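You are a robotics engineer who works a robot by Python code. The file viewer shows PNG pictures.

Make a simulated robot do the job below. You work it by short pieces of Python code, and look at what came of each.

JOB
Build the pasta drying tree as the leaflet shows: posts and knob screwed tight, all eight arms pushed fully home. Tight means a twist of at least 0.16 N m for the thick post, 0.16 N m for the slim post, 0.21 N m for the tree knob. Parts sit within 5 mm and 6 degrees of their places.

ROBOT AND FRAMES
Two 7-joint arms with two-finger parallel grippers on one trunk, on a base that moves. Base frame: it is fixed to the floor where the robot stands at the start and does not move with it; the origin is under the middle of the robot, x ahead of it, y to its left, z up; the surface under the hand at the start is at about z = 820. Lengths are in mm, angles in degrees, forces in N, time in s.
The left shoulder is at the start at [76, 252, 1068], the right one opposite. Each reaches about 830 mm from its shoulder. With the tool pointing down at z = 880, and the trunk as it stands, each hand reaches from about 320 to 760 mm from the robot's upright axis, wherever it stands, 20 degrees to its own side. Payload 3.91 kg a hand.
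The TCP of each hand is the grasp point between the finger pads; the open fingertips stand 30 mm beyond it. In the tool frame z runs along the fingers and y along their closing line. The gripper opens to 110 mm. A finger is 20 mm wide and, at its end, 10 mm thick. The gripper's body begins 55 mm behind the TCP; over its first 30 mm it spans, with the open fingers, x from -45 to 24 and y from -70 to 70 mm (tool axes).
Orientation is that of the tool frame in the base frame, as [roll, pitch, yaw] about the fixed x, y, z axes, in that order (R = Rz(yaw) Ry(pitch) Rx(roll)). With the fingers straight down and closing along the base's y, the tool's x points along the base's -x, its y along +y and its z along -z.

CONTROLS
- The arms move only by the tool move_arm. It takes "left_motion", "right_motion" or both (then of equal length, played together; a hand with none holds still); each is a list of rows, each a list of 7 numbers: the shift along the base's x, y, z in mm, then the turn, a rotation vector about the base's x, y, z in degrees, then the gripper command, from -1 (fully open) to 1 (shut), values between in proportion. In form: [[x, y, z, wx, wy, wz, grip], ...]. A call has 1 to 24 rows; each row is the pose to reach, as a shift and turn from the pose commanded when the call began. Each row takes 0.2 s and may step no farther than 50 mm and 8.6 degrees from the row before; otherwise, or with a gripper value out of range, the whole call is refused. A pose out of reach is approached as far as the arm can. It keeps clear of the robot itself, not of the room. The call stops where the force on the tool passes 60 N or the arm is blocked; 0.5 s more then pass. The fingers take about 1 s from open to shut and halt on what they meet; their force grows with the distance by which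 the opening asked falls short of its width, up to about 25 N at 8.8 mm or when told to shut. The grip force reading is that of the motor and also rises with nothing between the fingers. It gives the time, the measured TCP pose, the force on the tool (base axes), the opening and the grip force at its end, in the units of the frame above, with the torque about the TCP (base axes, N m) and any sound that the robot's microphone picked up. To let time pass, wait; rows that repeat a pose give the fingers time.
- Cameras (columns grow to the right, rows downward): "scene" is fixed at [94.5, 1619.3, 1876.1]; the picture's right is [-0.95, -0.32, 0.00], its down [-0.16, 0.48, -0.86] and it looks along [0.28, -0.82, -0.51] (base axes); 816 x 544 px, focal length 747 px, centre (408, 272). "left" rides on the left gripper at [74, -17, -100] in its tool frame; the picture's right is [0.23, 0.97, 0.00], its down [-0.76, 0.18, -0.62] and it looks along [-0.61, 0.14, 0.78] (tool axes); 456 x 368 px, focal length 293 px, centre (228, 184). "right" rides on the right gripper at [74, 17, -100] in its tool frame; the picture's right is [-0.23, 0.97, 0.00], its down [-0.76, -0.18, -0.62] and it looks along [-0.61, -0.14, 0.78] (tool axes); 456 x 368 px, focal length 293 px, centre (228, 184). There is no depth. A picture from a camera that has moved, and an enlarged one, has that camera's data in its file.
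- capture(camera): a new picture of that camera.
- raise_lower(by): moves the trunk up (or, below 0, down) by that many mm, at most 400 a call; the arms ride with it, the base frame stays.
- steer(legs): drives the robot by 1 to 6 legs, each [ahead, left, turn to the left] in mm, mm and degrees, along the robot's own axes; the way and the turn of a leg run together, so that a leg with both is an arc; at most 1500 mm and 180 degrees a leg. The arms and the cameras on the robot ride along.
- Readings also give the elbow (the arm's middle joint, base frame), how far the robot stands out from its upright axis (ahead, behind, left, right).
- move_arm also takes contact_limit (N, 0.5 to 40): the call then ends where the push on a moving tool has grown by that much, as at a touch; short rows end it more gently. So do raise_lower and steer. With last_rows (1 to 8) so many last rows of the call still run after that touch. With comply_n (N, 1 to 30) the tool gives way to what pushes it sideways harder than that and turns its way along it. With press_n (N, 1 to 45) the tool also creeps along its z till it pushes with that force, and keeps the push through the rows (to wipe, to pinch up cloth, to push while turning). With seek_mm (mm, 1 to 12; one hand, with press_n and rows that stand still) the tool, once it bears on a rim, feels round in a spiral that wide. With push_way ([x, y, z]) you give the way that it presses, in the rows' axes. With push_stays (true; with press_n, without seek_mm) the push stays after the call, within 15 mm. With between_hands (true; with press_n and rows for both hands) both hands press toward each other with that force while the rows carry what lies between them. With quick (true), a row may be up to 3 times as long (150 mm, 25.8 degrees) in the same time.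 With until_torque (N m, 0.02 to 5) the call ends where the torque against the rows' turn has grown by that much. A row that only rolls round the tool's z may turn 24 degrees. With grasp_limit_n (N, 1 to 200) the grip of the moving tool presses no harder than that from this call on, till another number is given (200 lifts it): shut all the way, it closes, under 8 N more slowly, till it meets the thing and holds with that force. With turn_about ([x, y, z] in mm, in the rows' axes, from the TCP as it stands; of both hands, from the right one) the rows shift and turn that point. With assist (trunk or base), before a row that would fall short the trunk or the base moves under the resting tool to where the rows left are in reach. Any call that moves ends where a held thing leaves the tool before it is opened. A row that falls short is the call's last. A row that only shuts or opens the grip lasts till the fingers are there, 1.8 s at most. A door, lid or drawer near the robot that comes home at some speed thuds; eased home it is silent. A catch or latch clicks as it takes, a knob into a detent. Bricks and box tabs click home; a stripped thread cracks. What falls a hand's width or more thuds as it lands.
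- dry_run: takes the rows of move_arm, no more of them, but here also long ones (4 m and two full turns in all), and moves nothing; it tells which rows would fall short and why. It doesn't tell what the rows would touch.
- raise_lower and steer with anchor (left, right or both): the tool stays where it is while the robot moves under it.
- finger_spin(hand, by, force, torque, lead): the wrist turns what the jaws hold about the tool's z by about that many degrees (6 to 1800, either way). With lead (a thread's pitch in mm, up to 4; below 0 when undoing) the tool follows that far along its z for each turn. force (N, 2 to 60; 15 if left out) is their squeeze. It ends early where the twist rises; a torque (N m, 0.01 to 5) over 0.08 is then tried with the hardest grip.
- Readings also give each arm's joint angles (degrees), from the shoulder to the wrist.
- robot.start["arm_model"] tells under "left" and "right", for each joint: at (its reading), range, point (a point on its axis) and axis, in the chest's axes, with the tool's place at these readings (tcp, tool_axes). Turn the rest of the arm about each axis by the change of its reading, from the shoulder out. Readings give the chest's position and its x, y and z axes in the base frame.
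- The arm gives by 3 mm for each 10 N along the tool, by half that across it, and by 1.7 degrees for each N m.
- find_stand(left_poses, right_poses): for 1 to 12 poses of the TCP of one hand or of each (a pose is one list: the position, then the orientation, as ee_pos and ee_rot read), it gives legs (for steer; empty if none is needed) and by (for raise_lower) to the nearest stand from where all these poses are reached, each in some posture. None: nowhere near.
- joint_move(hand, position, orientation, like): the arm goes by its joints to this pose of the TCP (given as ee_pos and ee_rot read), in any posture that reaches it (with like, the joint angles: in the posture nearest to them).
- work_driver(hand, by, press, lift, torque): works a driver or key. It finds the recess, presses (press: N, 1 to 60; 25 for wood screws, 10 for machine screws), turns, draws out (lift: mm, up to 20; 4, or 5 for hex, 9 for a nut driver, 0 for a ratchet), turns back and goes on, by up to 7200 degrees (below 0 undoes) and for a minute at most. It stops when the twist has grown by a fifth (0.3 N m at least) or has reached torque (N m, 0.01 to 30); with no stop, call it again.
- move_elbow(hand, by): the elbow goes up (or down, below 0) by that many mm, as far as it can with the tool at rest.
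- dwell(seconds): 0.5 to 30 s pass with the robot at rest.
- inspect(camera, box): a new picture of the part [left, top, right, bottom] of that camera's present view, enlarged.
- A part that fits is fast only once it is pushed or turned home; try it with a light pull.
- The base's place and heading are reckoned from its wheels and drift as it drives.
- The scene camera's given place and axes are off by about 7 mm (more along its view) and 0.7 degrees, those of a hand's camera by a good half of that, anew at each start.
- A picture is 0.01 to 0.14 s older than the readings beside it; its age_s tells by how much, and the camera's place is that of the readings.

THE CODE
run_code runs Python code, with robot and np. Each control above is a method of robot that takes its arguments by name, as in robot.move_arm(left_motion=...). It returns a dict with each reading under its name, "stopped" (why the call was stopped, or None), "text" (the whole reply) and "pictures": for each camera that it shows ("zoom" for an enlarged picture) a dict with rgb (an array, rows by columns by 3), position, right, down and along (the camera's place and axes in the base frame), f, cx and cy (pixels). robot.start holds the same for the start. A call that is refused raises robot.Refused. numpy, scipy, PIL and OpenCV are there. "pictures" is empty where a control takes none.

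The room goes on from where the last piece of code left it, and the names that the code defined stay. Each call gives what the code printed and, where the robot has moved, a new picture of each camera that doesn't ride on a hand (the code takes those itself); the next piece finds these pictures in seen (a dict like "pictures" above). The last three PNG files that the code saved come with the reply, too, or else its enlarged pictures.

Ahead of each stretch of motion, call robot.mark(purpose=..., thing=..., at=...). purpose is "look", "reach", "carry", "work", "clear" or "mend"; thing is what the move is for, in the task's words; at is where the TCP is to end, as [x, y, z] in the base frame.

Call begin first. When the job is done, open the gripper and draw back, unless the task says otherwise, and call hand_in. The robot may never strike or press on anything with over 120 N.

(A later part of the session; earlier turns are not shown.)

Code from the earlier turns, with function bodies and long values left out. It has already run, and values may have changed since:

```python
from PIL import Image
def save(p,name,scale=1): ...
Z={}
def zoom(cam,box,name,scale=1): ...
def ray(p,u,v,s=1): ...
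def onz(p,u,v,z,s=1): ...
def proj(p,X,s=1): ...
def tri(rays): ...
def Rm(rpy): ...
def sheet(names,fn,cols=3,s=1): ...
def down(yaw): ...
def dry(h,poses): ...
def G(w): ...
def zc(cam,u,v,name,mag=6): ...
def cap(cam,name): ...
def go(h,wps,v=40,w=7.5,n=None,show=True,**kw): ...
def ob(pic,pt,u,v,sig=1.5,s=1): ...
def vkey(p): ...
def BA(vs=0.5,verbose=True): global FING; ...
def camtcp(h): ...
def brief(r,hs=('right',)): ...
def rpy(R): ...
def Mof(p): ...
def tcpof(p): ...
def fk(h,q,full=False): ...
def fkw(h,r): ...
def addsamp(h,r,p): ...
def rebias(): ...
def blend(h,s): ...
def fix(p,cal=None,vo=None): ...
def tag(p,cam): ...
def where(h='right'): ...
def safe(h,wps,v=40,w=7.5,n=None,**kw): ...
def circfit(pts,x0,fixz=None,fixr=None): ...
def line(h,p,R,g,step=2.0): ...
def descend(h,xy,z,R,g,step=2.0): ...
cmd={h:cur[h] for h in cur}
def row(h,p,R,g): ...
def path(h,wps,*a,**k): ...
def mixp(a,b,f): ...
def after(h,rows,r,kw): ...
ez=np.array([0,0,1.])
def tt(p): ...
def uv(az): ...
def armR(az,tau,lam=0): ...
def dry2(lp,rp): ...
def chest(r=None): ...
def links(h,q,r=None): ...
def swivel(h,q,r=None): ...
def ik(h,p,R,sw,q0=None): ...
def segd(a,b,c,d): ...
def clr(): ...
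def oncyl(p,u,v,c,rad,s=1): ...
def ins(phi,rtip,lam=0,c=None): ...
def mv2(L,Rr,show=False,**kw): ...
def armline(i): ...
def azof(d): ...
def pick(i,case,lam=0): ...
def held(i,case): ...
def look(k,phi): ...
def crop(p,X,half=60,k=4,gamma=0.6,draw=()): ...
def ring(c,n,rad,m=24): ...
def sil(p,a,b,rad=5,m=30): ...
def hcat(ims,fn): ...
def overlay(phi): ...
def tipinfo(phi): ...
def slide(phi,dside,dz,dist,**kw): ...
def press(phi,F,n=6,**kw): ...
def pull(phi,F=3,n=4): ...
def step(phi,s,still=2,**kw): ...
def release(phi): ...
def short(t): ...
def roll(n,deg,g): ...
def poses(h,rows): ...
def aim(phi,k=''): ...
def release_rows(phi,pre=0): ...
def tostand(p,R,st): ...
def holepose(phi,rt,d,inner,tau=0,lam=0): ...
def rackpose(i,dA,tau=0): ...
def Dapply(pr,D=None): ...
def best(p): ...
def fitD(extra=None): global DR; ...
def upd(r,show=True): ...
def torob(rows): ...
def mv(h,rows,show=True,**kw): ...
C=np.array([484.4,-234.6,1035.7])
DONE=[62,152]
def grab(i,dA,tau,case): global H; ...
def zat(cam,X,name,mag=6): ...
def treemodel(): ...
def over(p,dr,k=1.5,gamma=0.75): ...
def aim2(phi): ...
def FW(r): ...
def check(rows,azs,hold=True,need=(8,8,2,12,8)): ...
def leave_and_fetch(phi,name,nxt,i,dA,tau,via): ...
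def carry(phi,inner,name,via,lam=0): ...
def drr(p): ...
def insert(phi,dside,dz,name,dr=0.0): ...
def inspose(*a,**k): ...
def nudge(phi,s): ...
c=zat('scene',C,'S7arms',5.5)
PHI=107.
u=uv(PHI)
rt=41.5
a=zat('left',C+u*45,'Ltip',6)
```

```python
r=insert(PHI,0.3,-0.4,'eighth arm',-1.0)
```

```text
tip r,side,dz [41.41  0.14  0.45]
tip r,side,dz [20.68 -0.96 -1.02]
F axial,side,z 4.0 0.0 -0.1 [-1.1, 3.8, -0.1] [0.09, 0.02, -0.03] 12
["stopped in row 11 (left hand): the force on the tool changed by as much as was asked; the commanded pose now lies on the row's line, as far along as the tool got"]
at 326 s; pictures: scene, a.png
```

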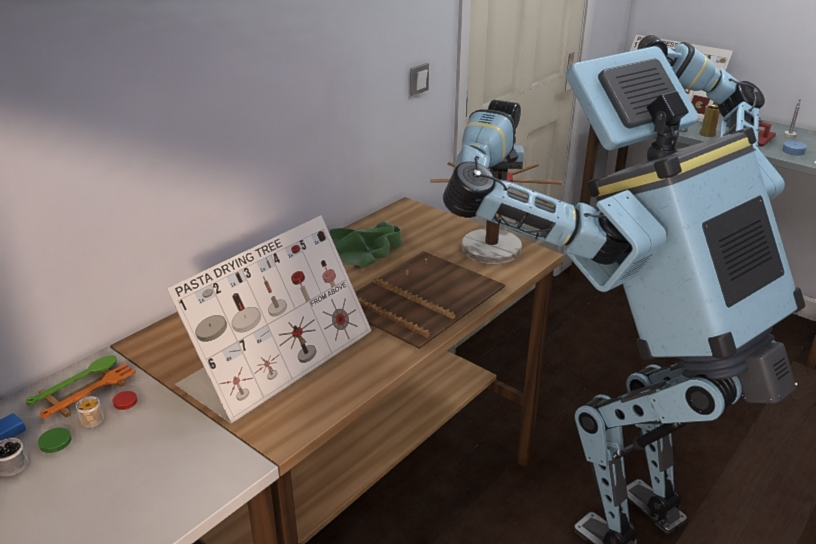

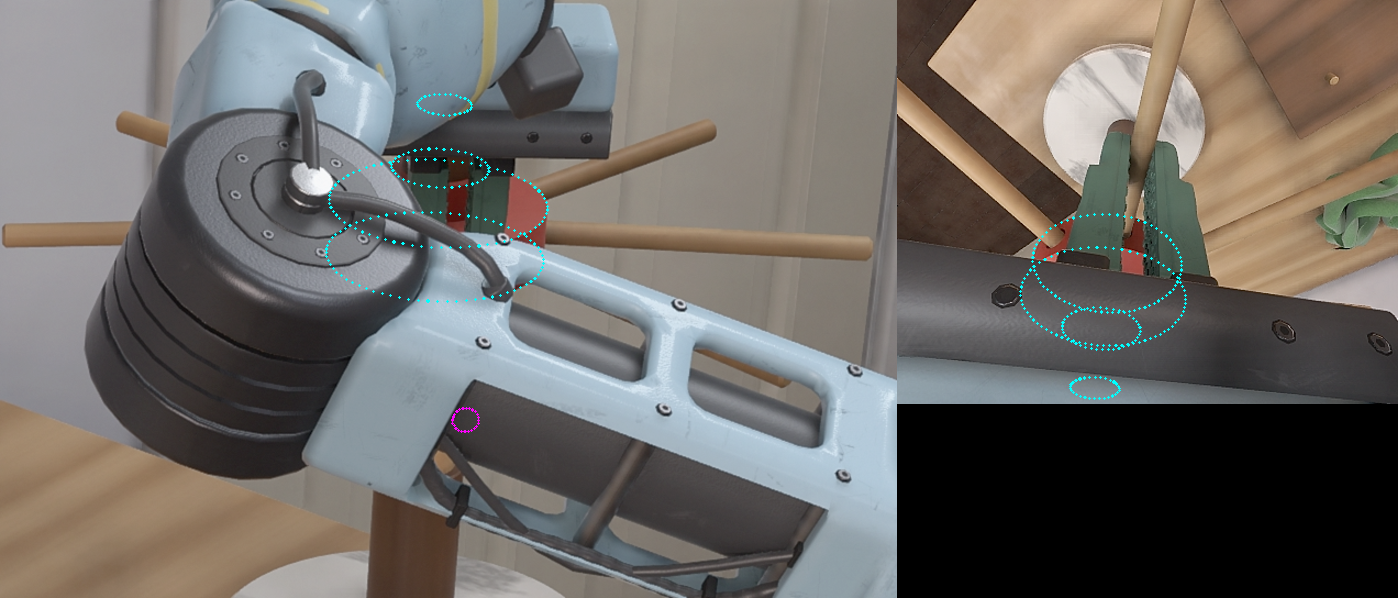

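```python
robot.mark(purpose='clear',thing='eighth arm and tree',at=[560,90,1010])
r=mv('left',[[0,0,0,0,0,0,G(26)]],False)
t,R=cmd['left']
L=path('left',[(t+[0,0,42]+uv(PHI)*5,R,G(26)),([455,-105,1150],armR(280,12),G(80)),([480,-65,1175],armR(272,22),-1)],v=35)
check(L,DONE,False);DONE.append(107)
r=mv('left',L,False);brief(r,('left',));where('left')
p=cap('left','F1');over(p,treemodel()[:4]+treemodel()[12:],2.4).save('a.png')
ims=[over(zat('left',C+uv(a)*179.5-ez*5,'F%d'%a),[(ring(C+uv(a)*179-ez*5,uv(a),5,20),(0,255,0))],0.75) for a in sorted(DONE)]
out=Image.new('RGB',(ims[0].width*4,ims[0].height*2))
for i,im in enumerate(ims): out.paste(im,((i%4)*im.width,(i//4)*im.height))
out.save('b.png');print(sorted(DONE))
```

```text
least gaps: arm-arms, hand-arms, arm-hub, leaflet, hand-hub [ 99.  32.  99. 278.  32.] [0 0 0 5 0] 6
t: 328.5
left_ee_pos: [480.1, -72.7, 1178.0]
left_ee_rot: [179.9, 22.6, 90.8]
left_ft_force: [0.0, -1.0, 0.4]
left_ft_torque: [-0.02, 0.01, 0.05]
left_grip_width: 110.0
left_grasp_force: 0.0
left_joint angles: [155.3, 67.9, -76.8, 107.1, 121.5, -104.1, -3.4]
left joints allow a turn about the tool's z of: [170.0, -170.0]
left [ 479.    -64.33 1176.2 ] [179.95  22.57  91.86]
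[17, 62, 107, 152, 197, 242, 287, 332]
at 329 s; pictures: scene, a.png, b.png
```

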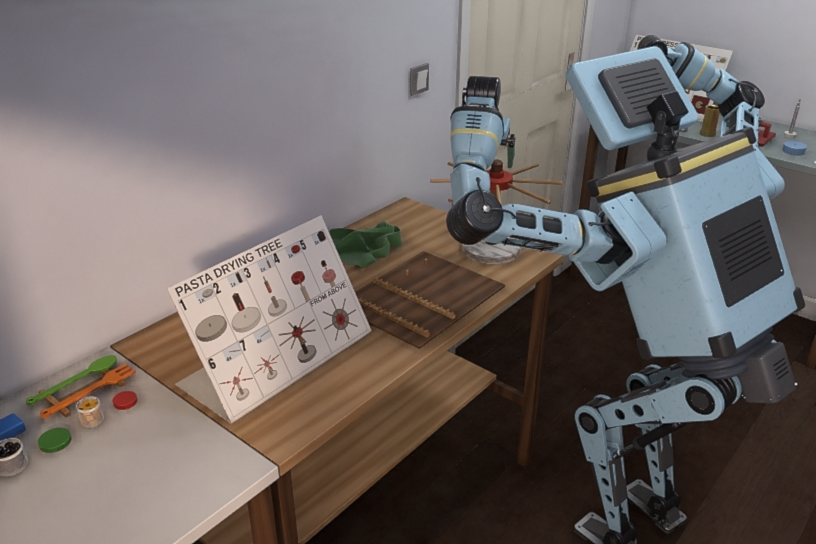

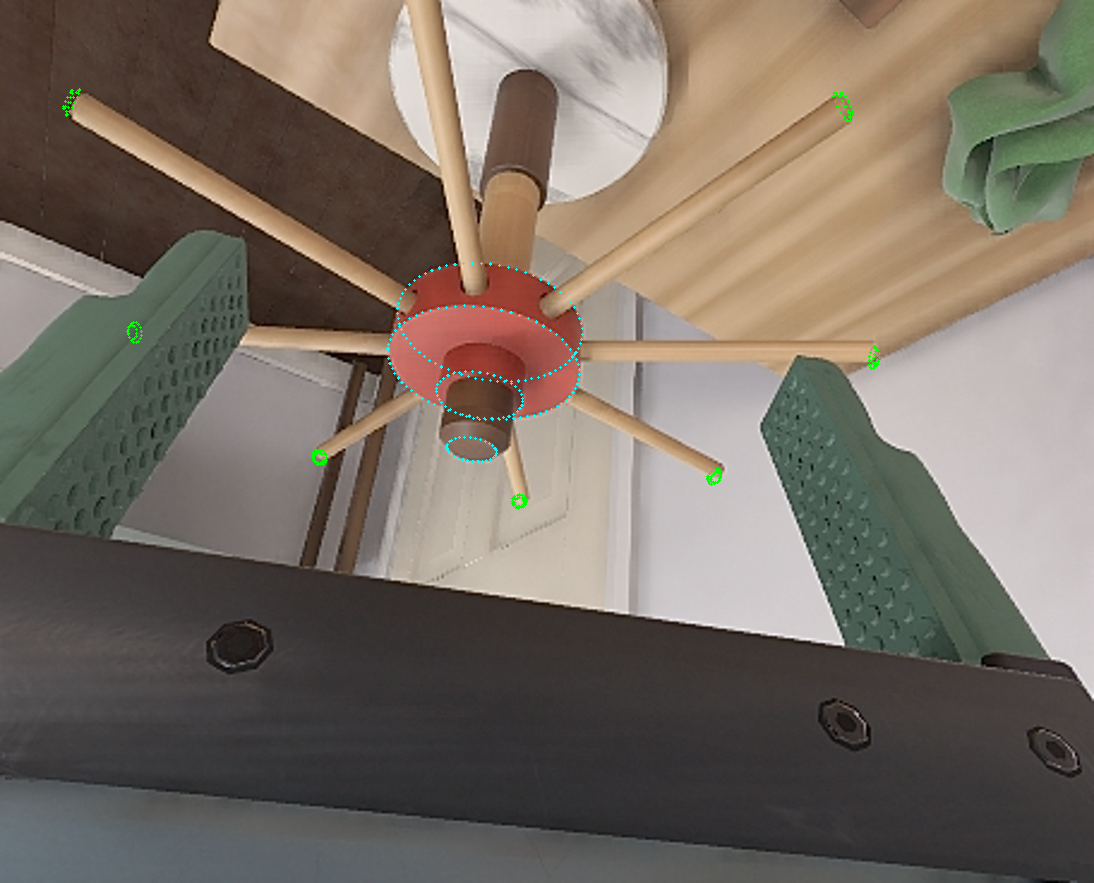

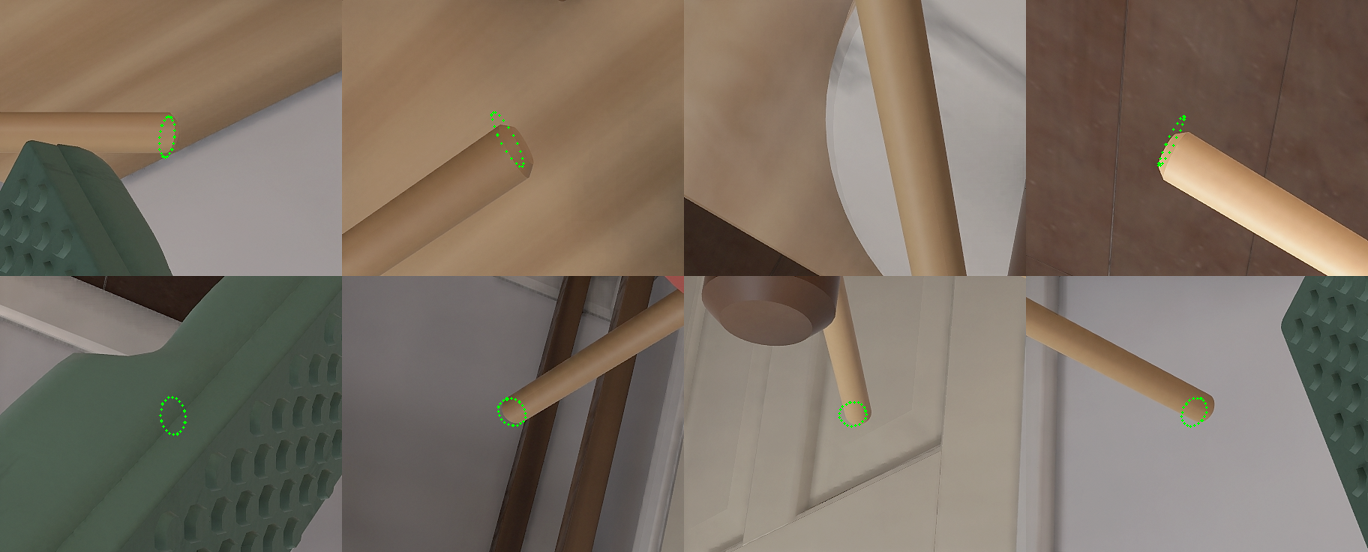

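```python
L=path('left',[([540,50,1110],armR(262,14),-1),([600,110,985],armR(255,5),-1)],v=40)
check(L,DONE,False);r=mv('left',L,False);brief(r,('left','right'))
c=zat('scene',C,'S8arms',5.5);over(c,treemodel()[:4]+[(ring(C+uv(a)*179-ez*5,uv(a),5,20),(0,255,0)) for a in DONE],1.6).save('a.png')
save(zat('scene',C-ez*90,'Sall',4),'b.png',1.4)
print(np.abs(Z['S8arms']['rgb'][100:420].astype(int)-Z['S7arms']['rgb'][100:420]).mean())
a=Z['S0']['rgb'];b=cap('scene','Send')['rgb'];Image.fromarray(((a.astype(int)+b)//2).astype(np.uint8)[150:500,0:580]).resize((1160,700)).save('c.png')
```

```text
least gaps: arm-arms, hand-arms, arm-hub, leaflet, hand-hub [ 99.  95.  99. 122. 119.] [0 2 0 8 0] 9
t: 330.8
left_ee_pos: [602.0, 100.6, 984.8]
left_ee_rot: [-179.9, 5.2, 73.9]
left_ft_force: [-0.3, -0.6, 0.3]
left_ft_torque: [-0.01, -0.01, 0.04]
left_grip_width: 110.0
left_grasp_force: 0.0
left_joint angles: [132.5, 87.5, -82.6, 99.3, 98.3, -105.0, -58.1]
right_ee_pos: [134.7, -612.0, 1136.7]
right_ee_rot: [-179.9, 0.1, 63.5]
right_ft_force: [-0.8, -0.5, -0.3]
right_ft_torque: [-0.02, 0.0, 0.02]
right_grip_width: 110.1
right_grasp_force: 0.0
right_joint angles: [156.1, 58.0, -87.5, 103.8, -62.9, 115.4, -45.2]
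left joints allow a turn about the tool's z of: [110.0, -230.0]
8.043309589460785
at 331 s; pictures: scene, a.png, b.png, c.png
```

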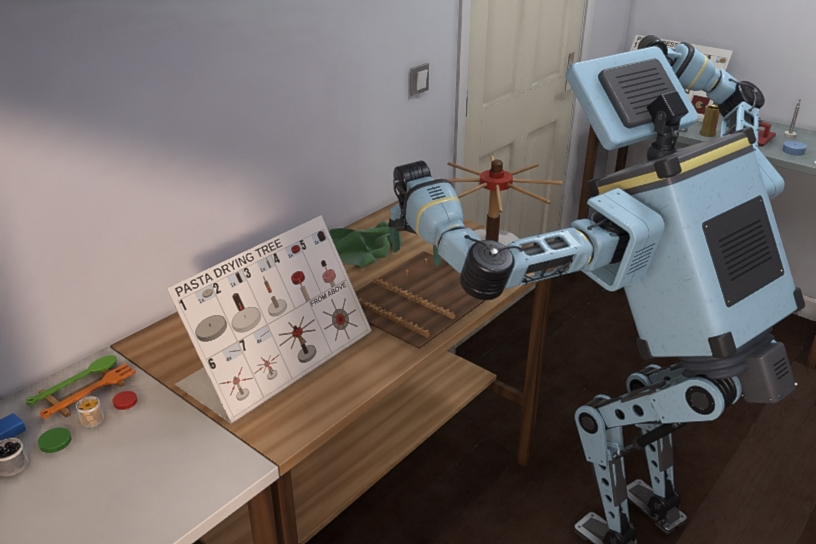

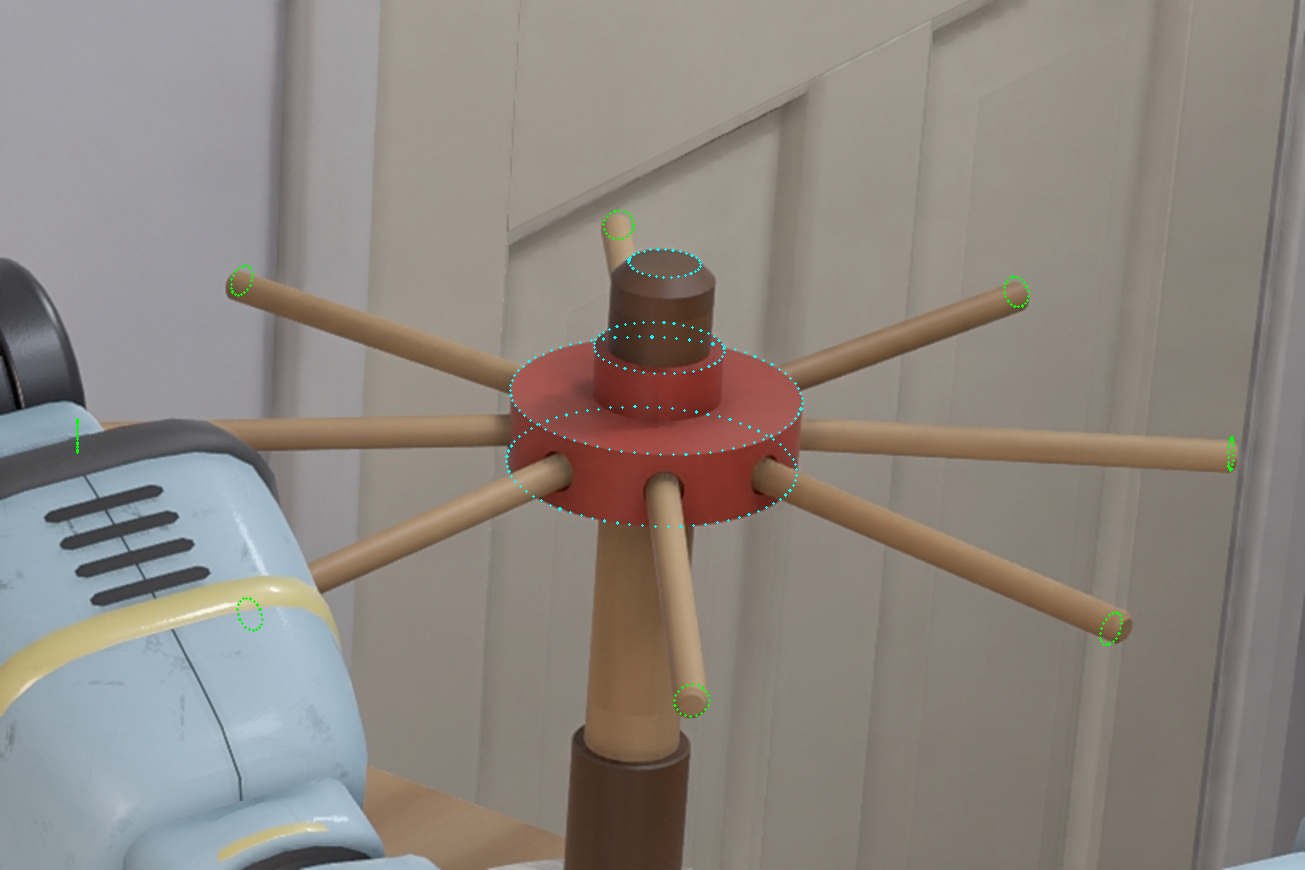

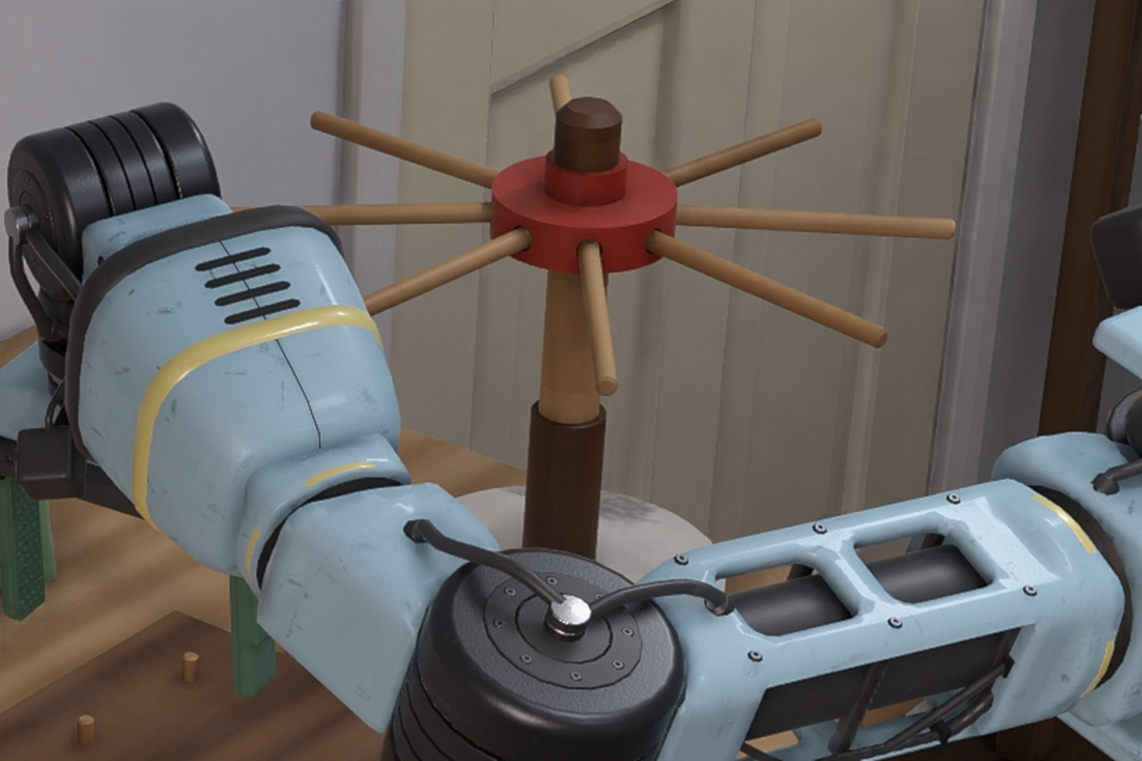

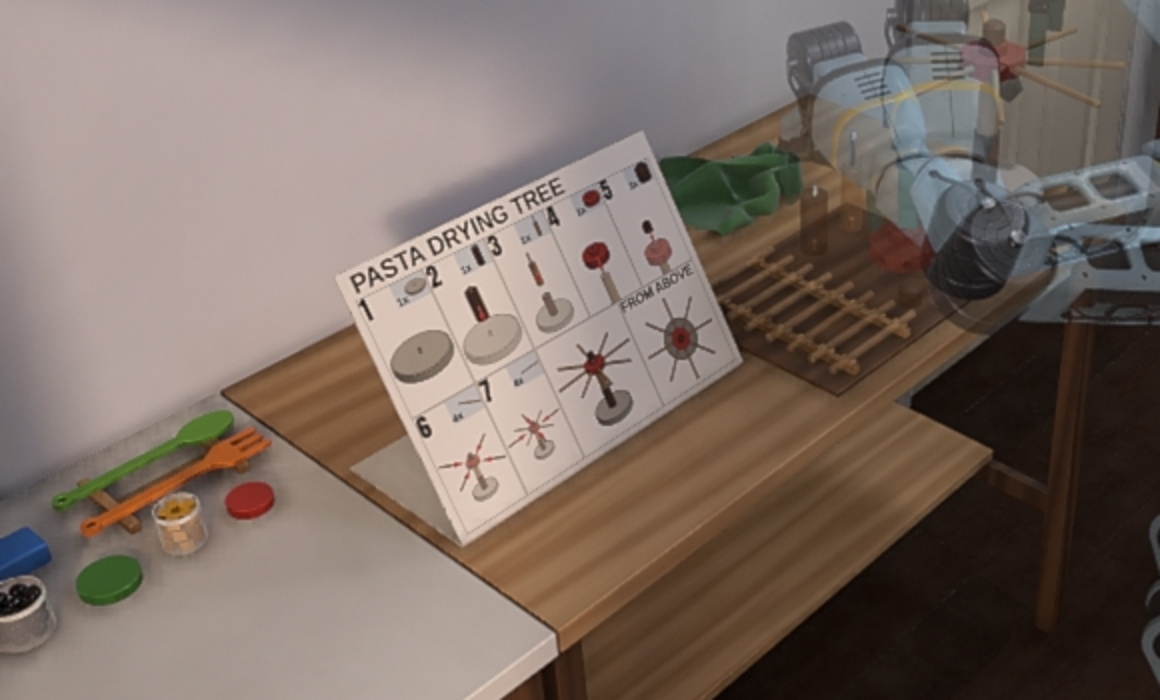

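Request:
hand_in()

```text
Handed in.
```

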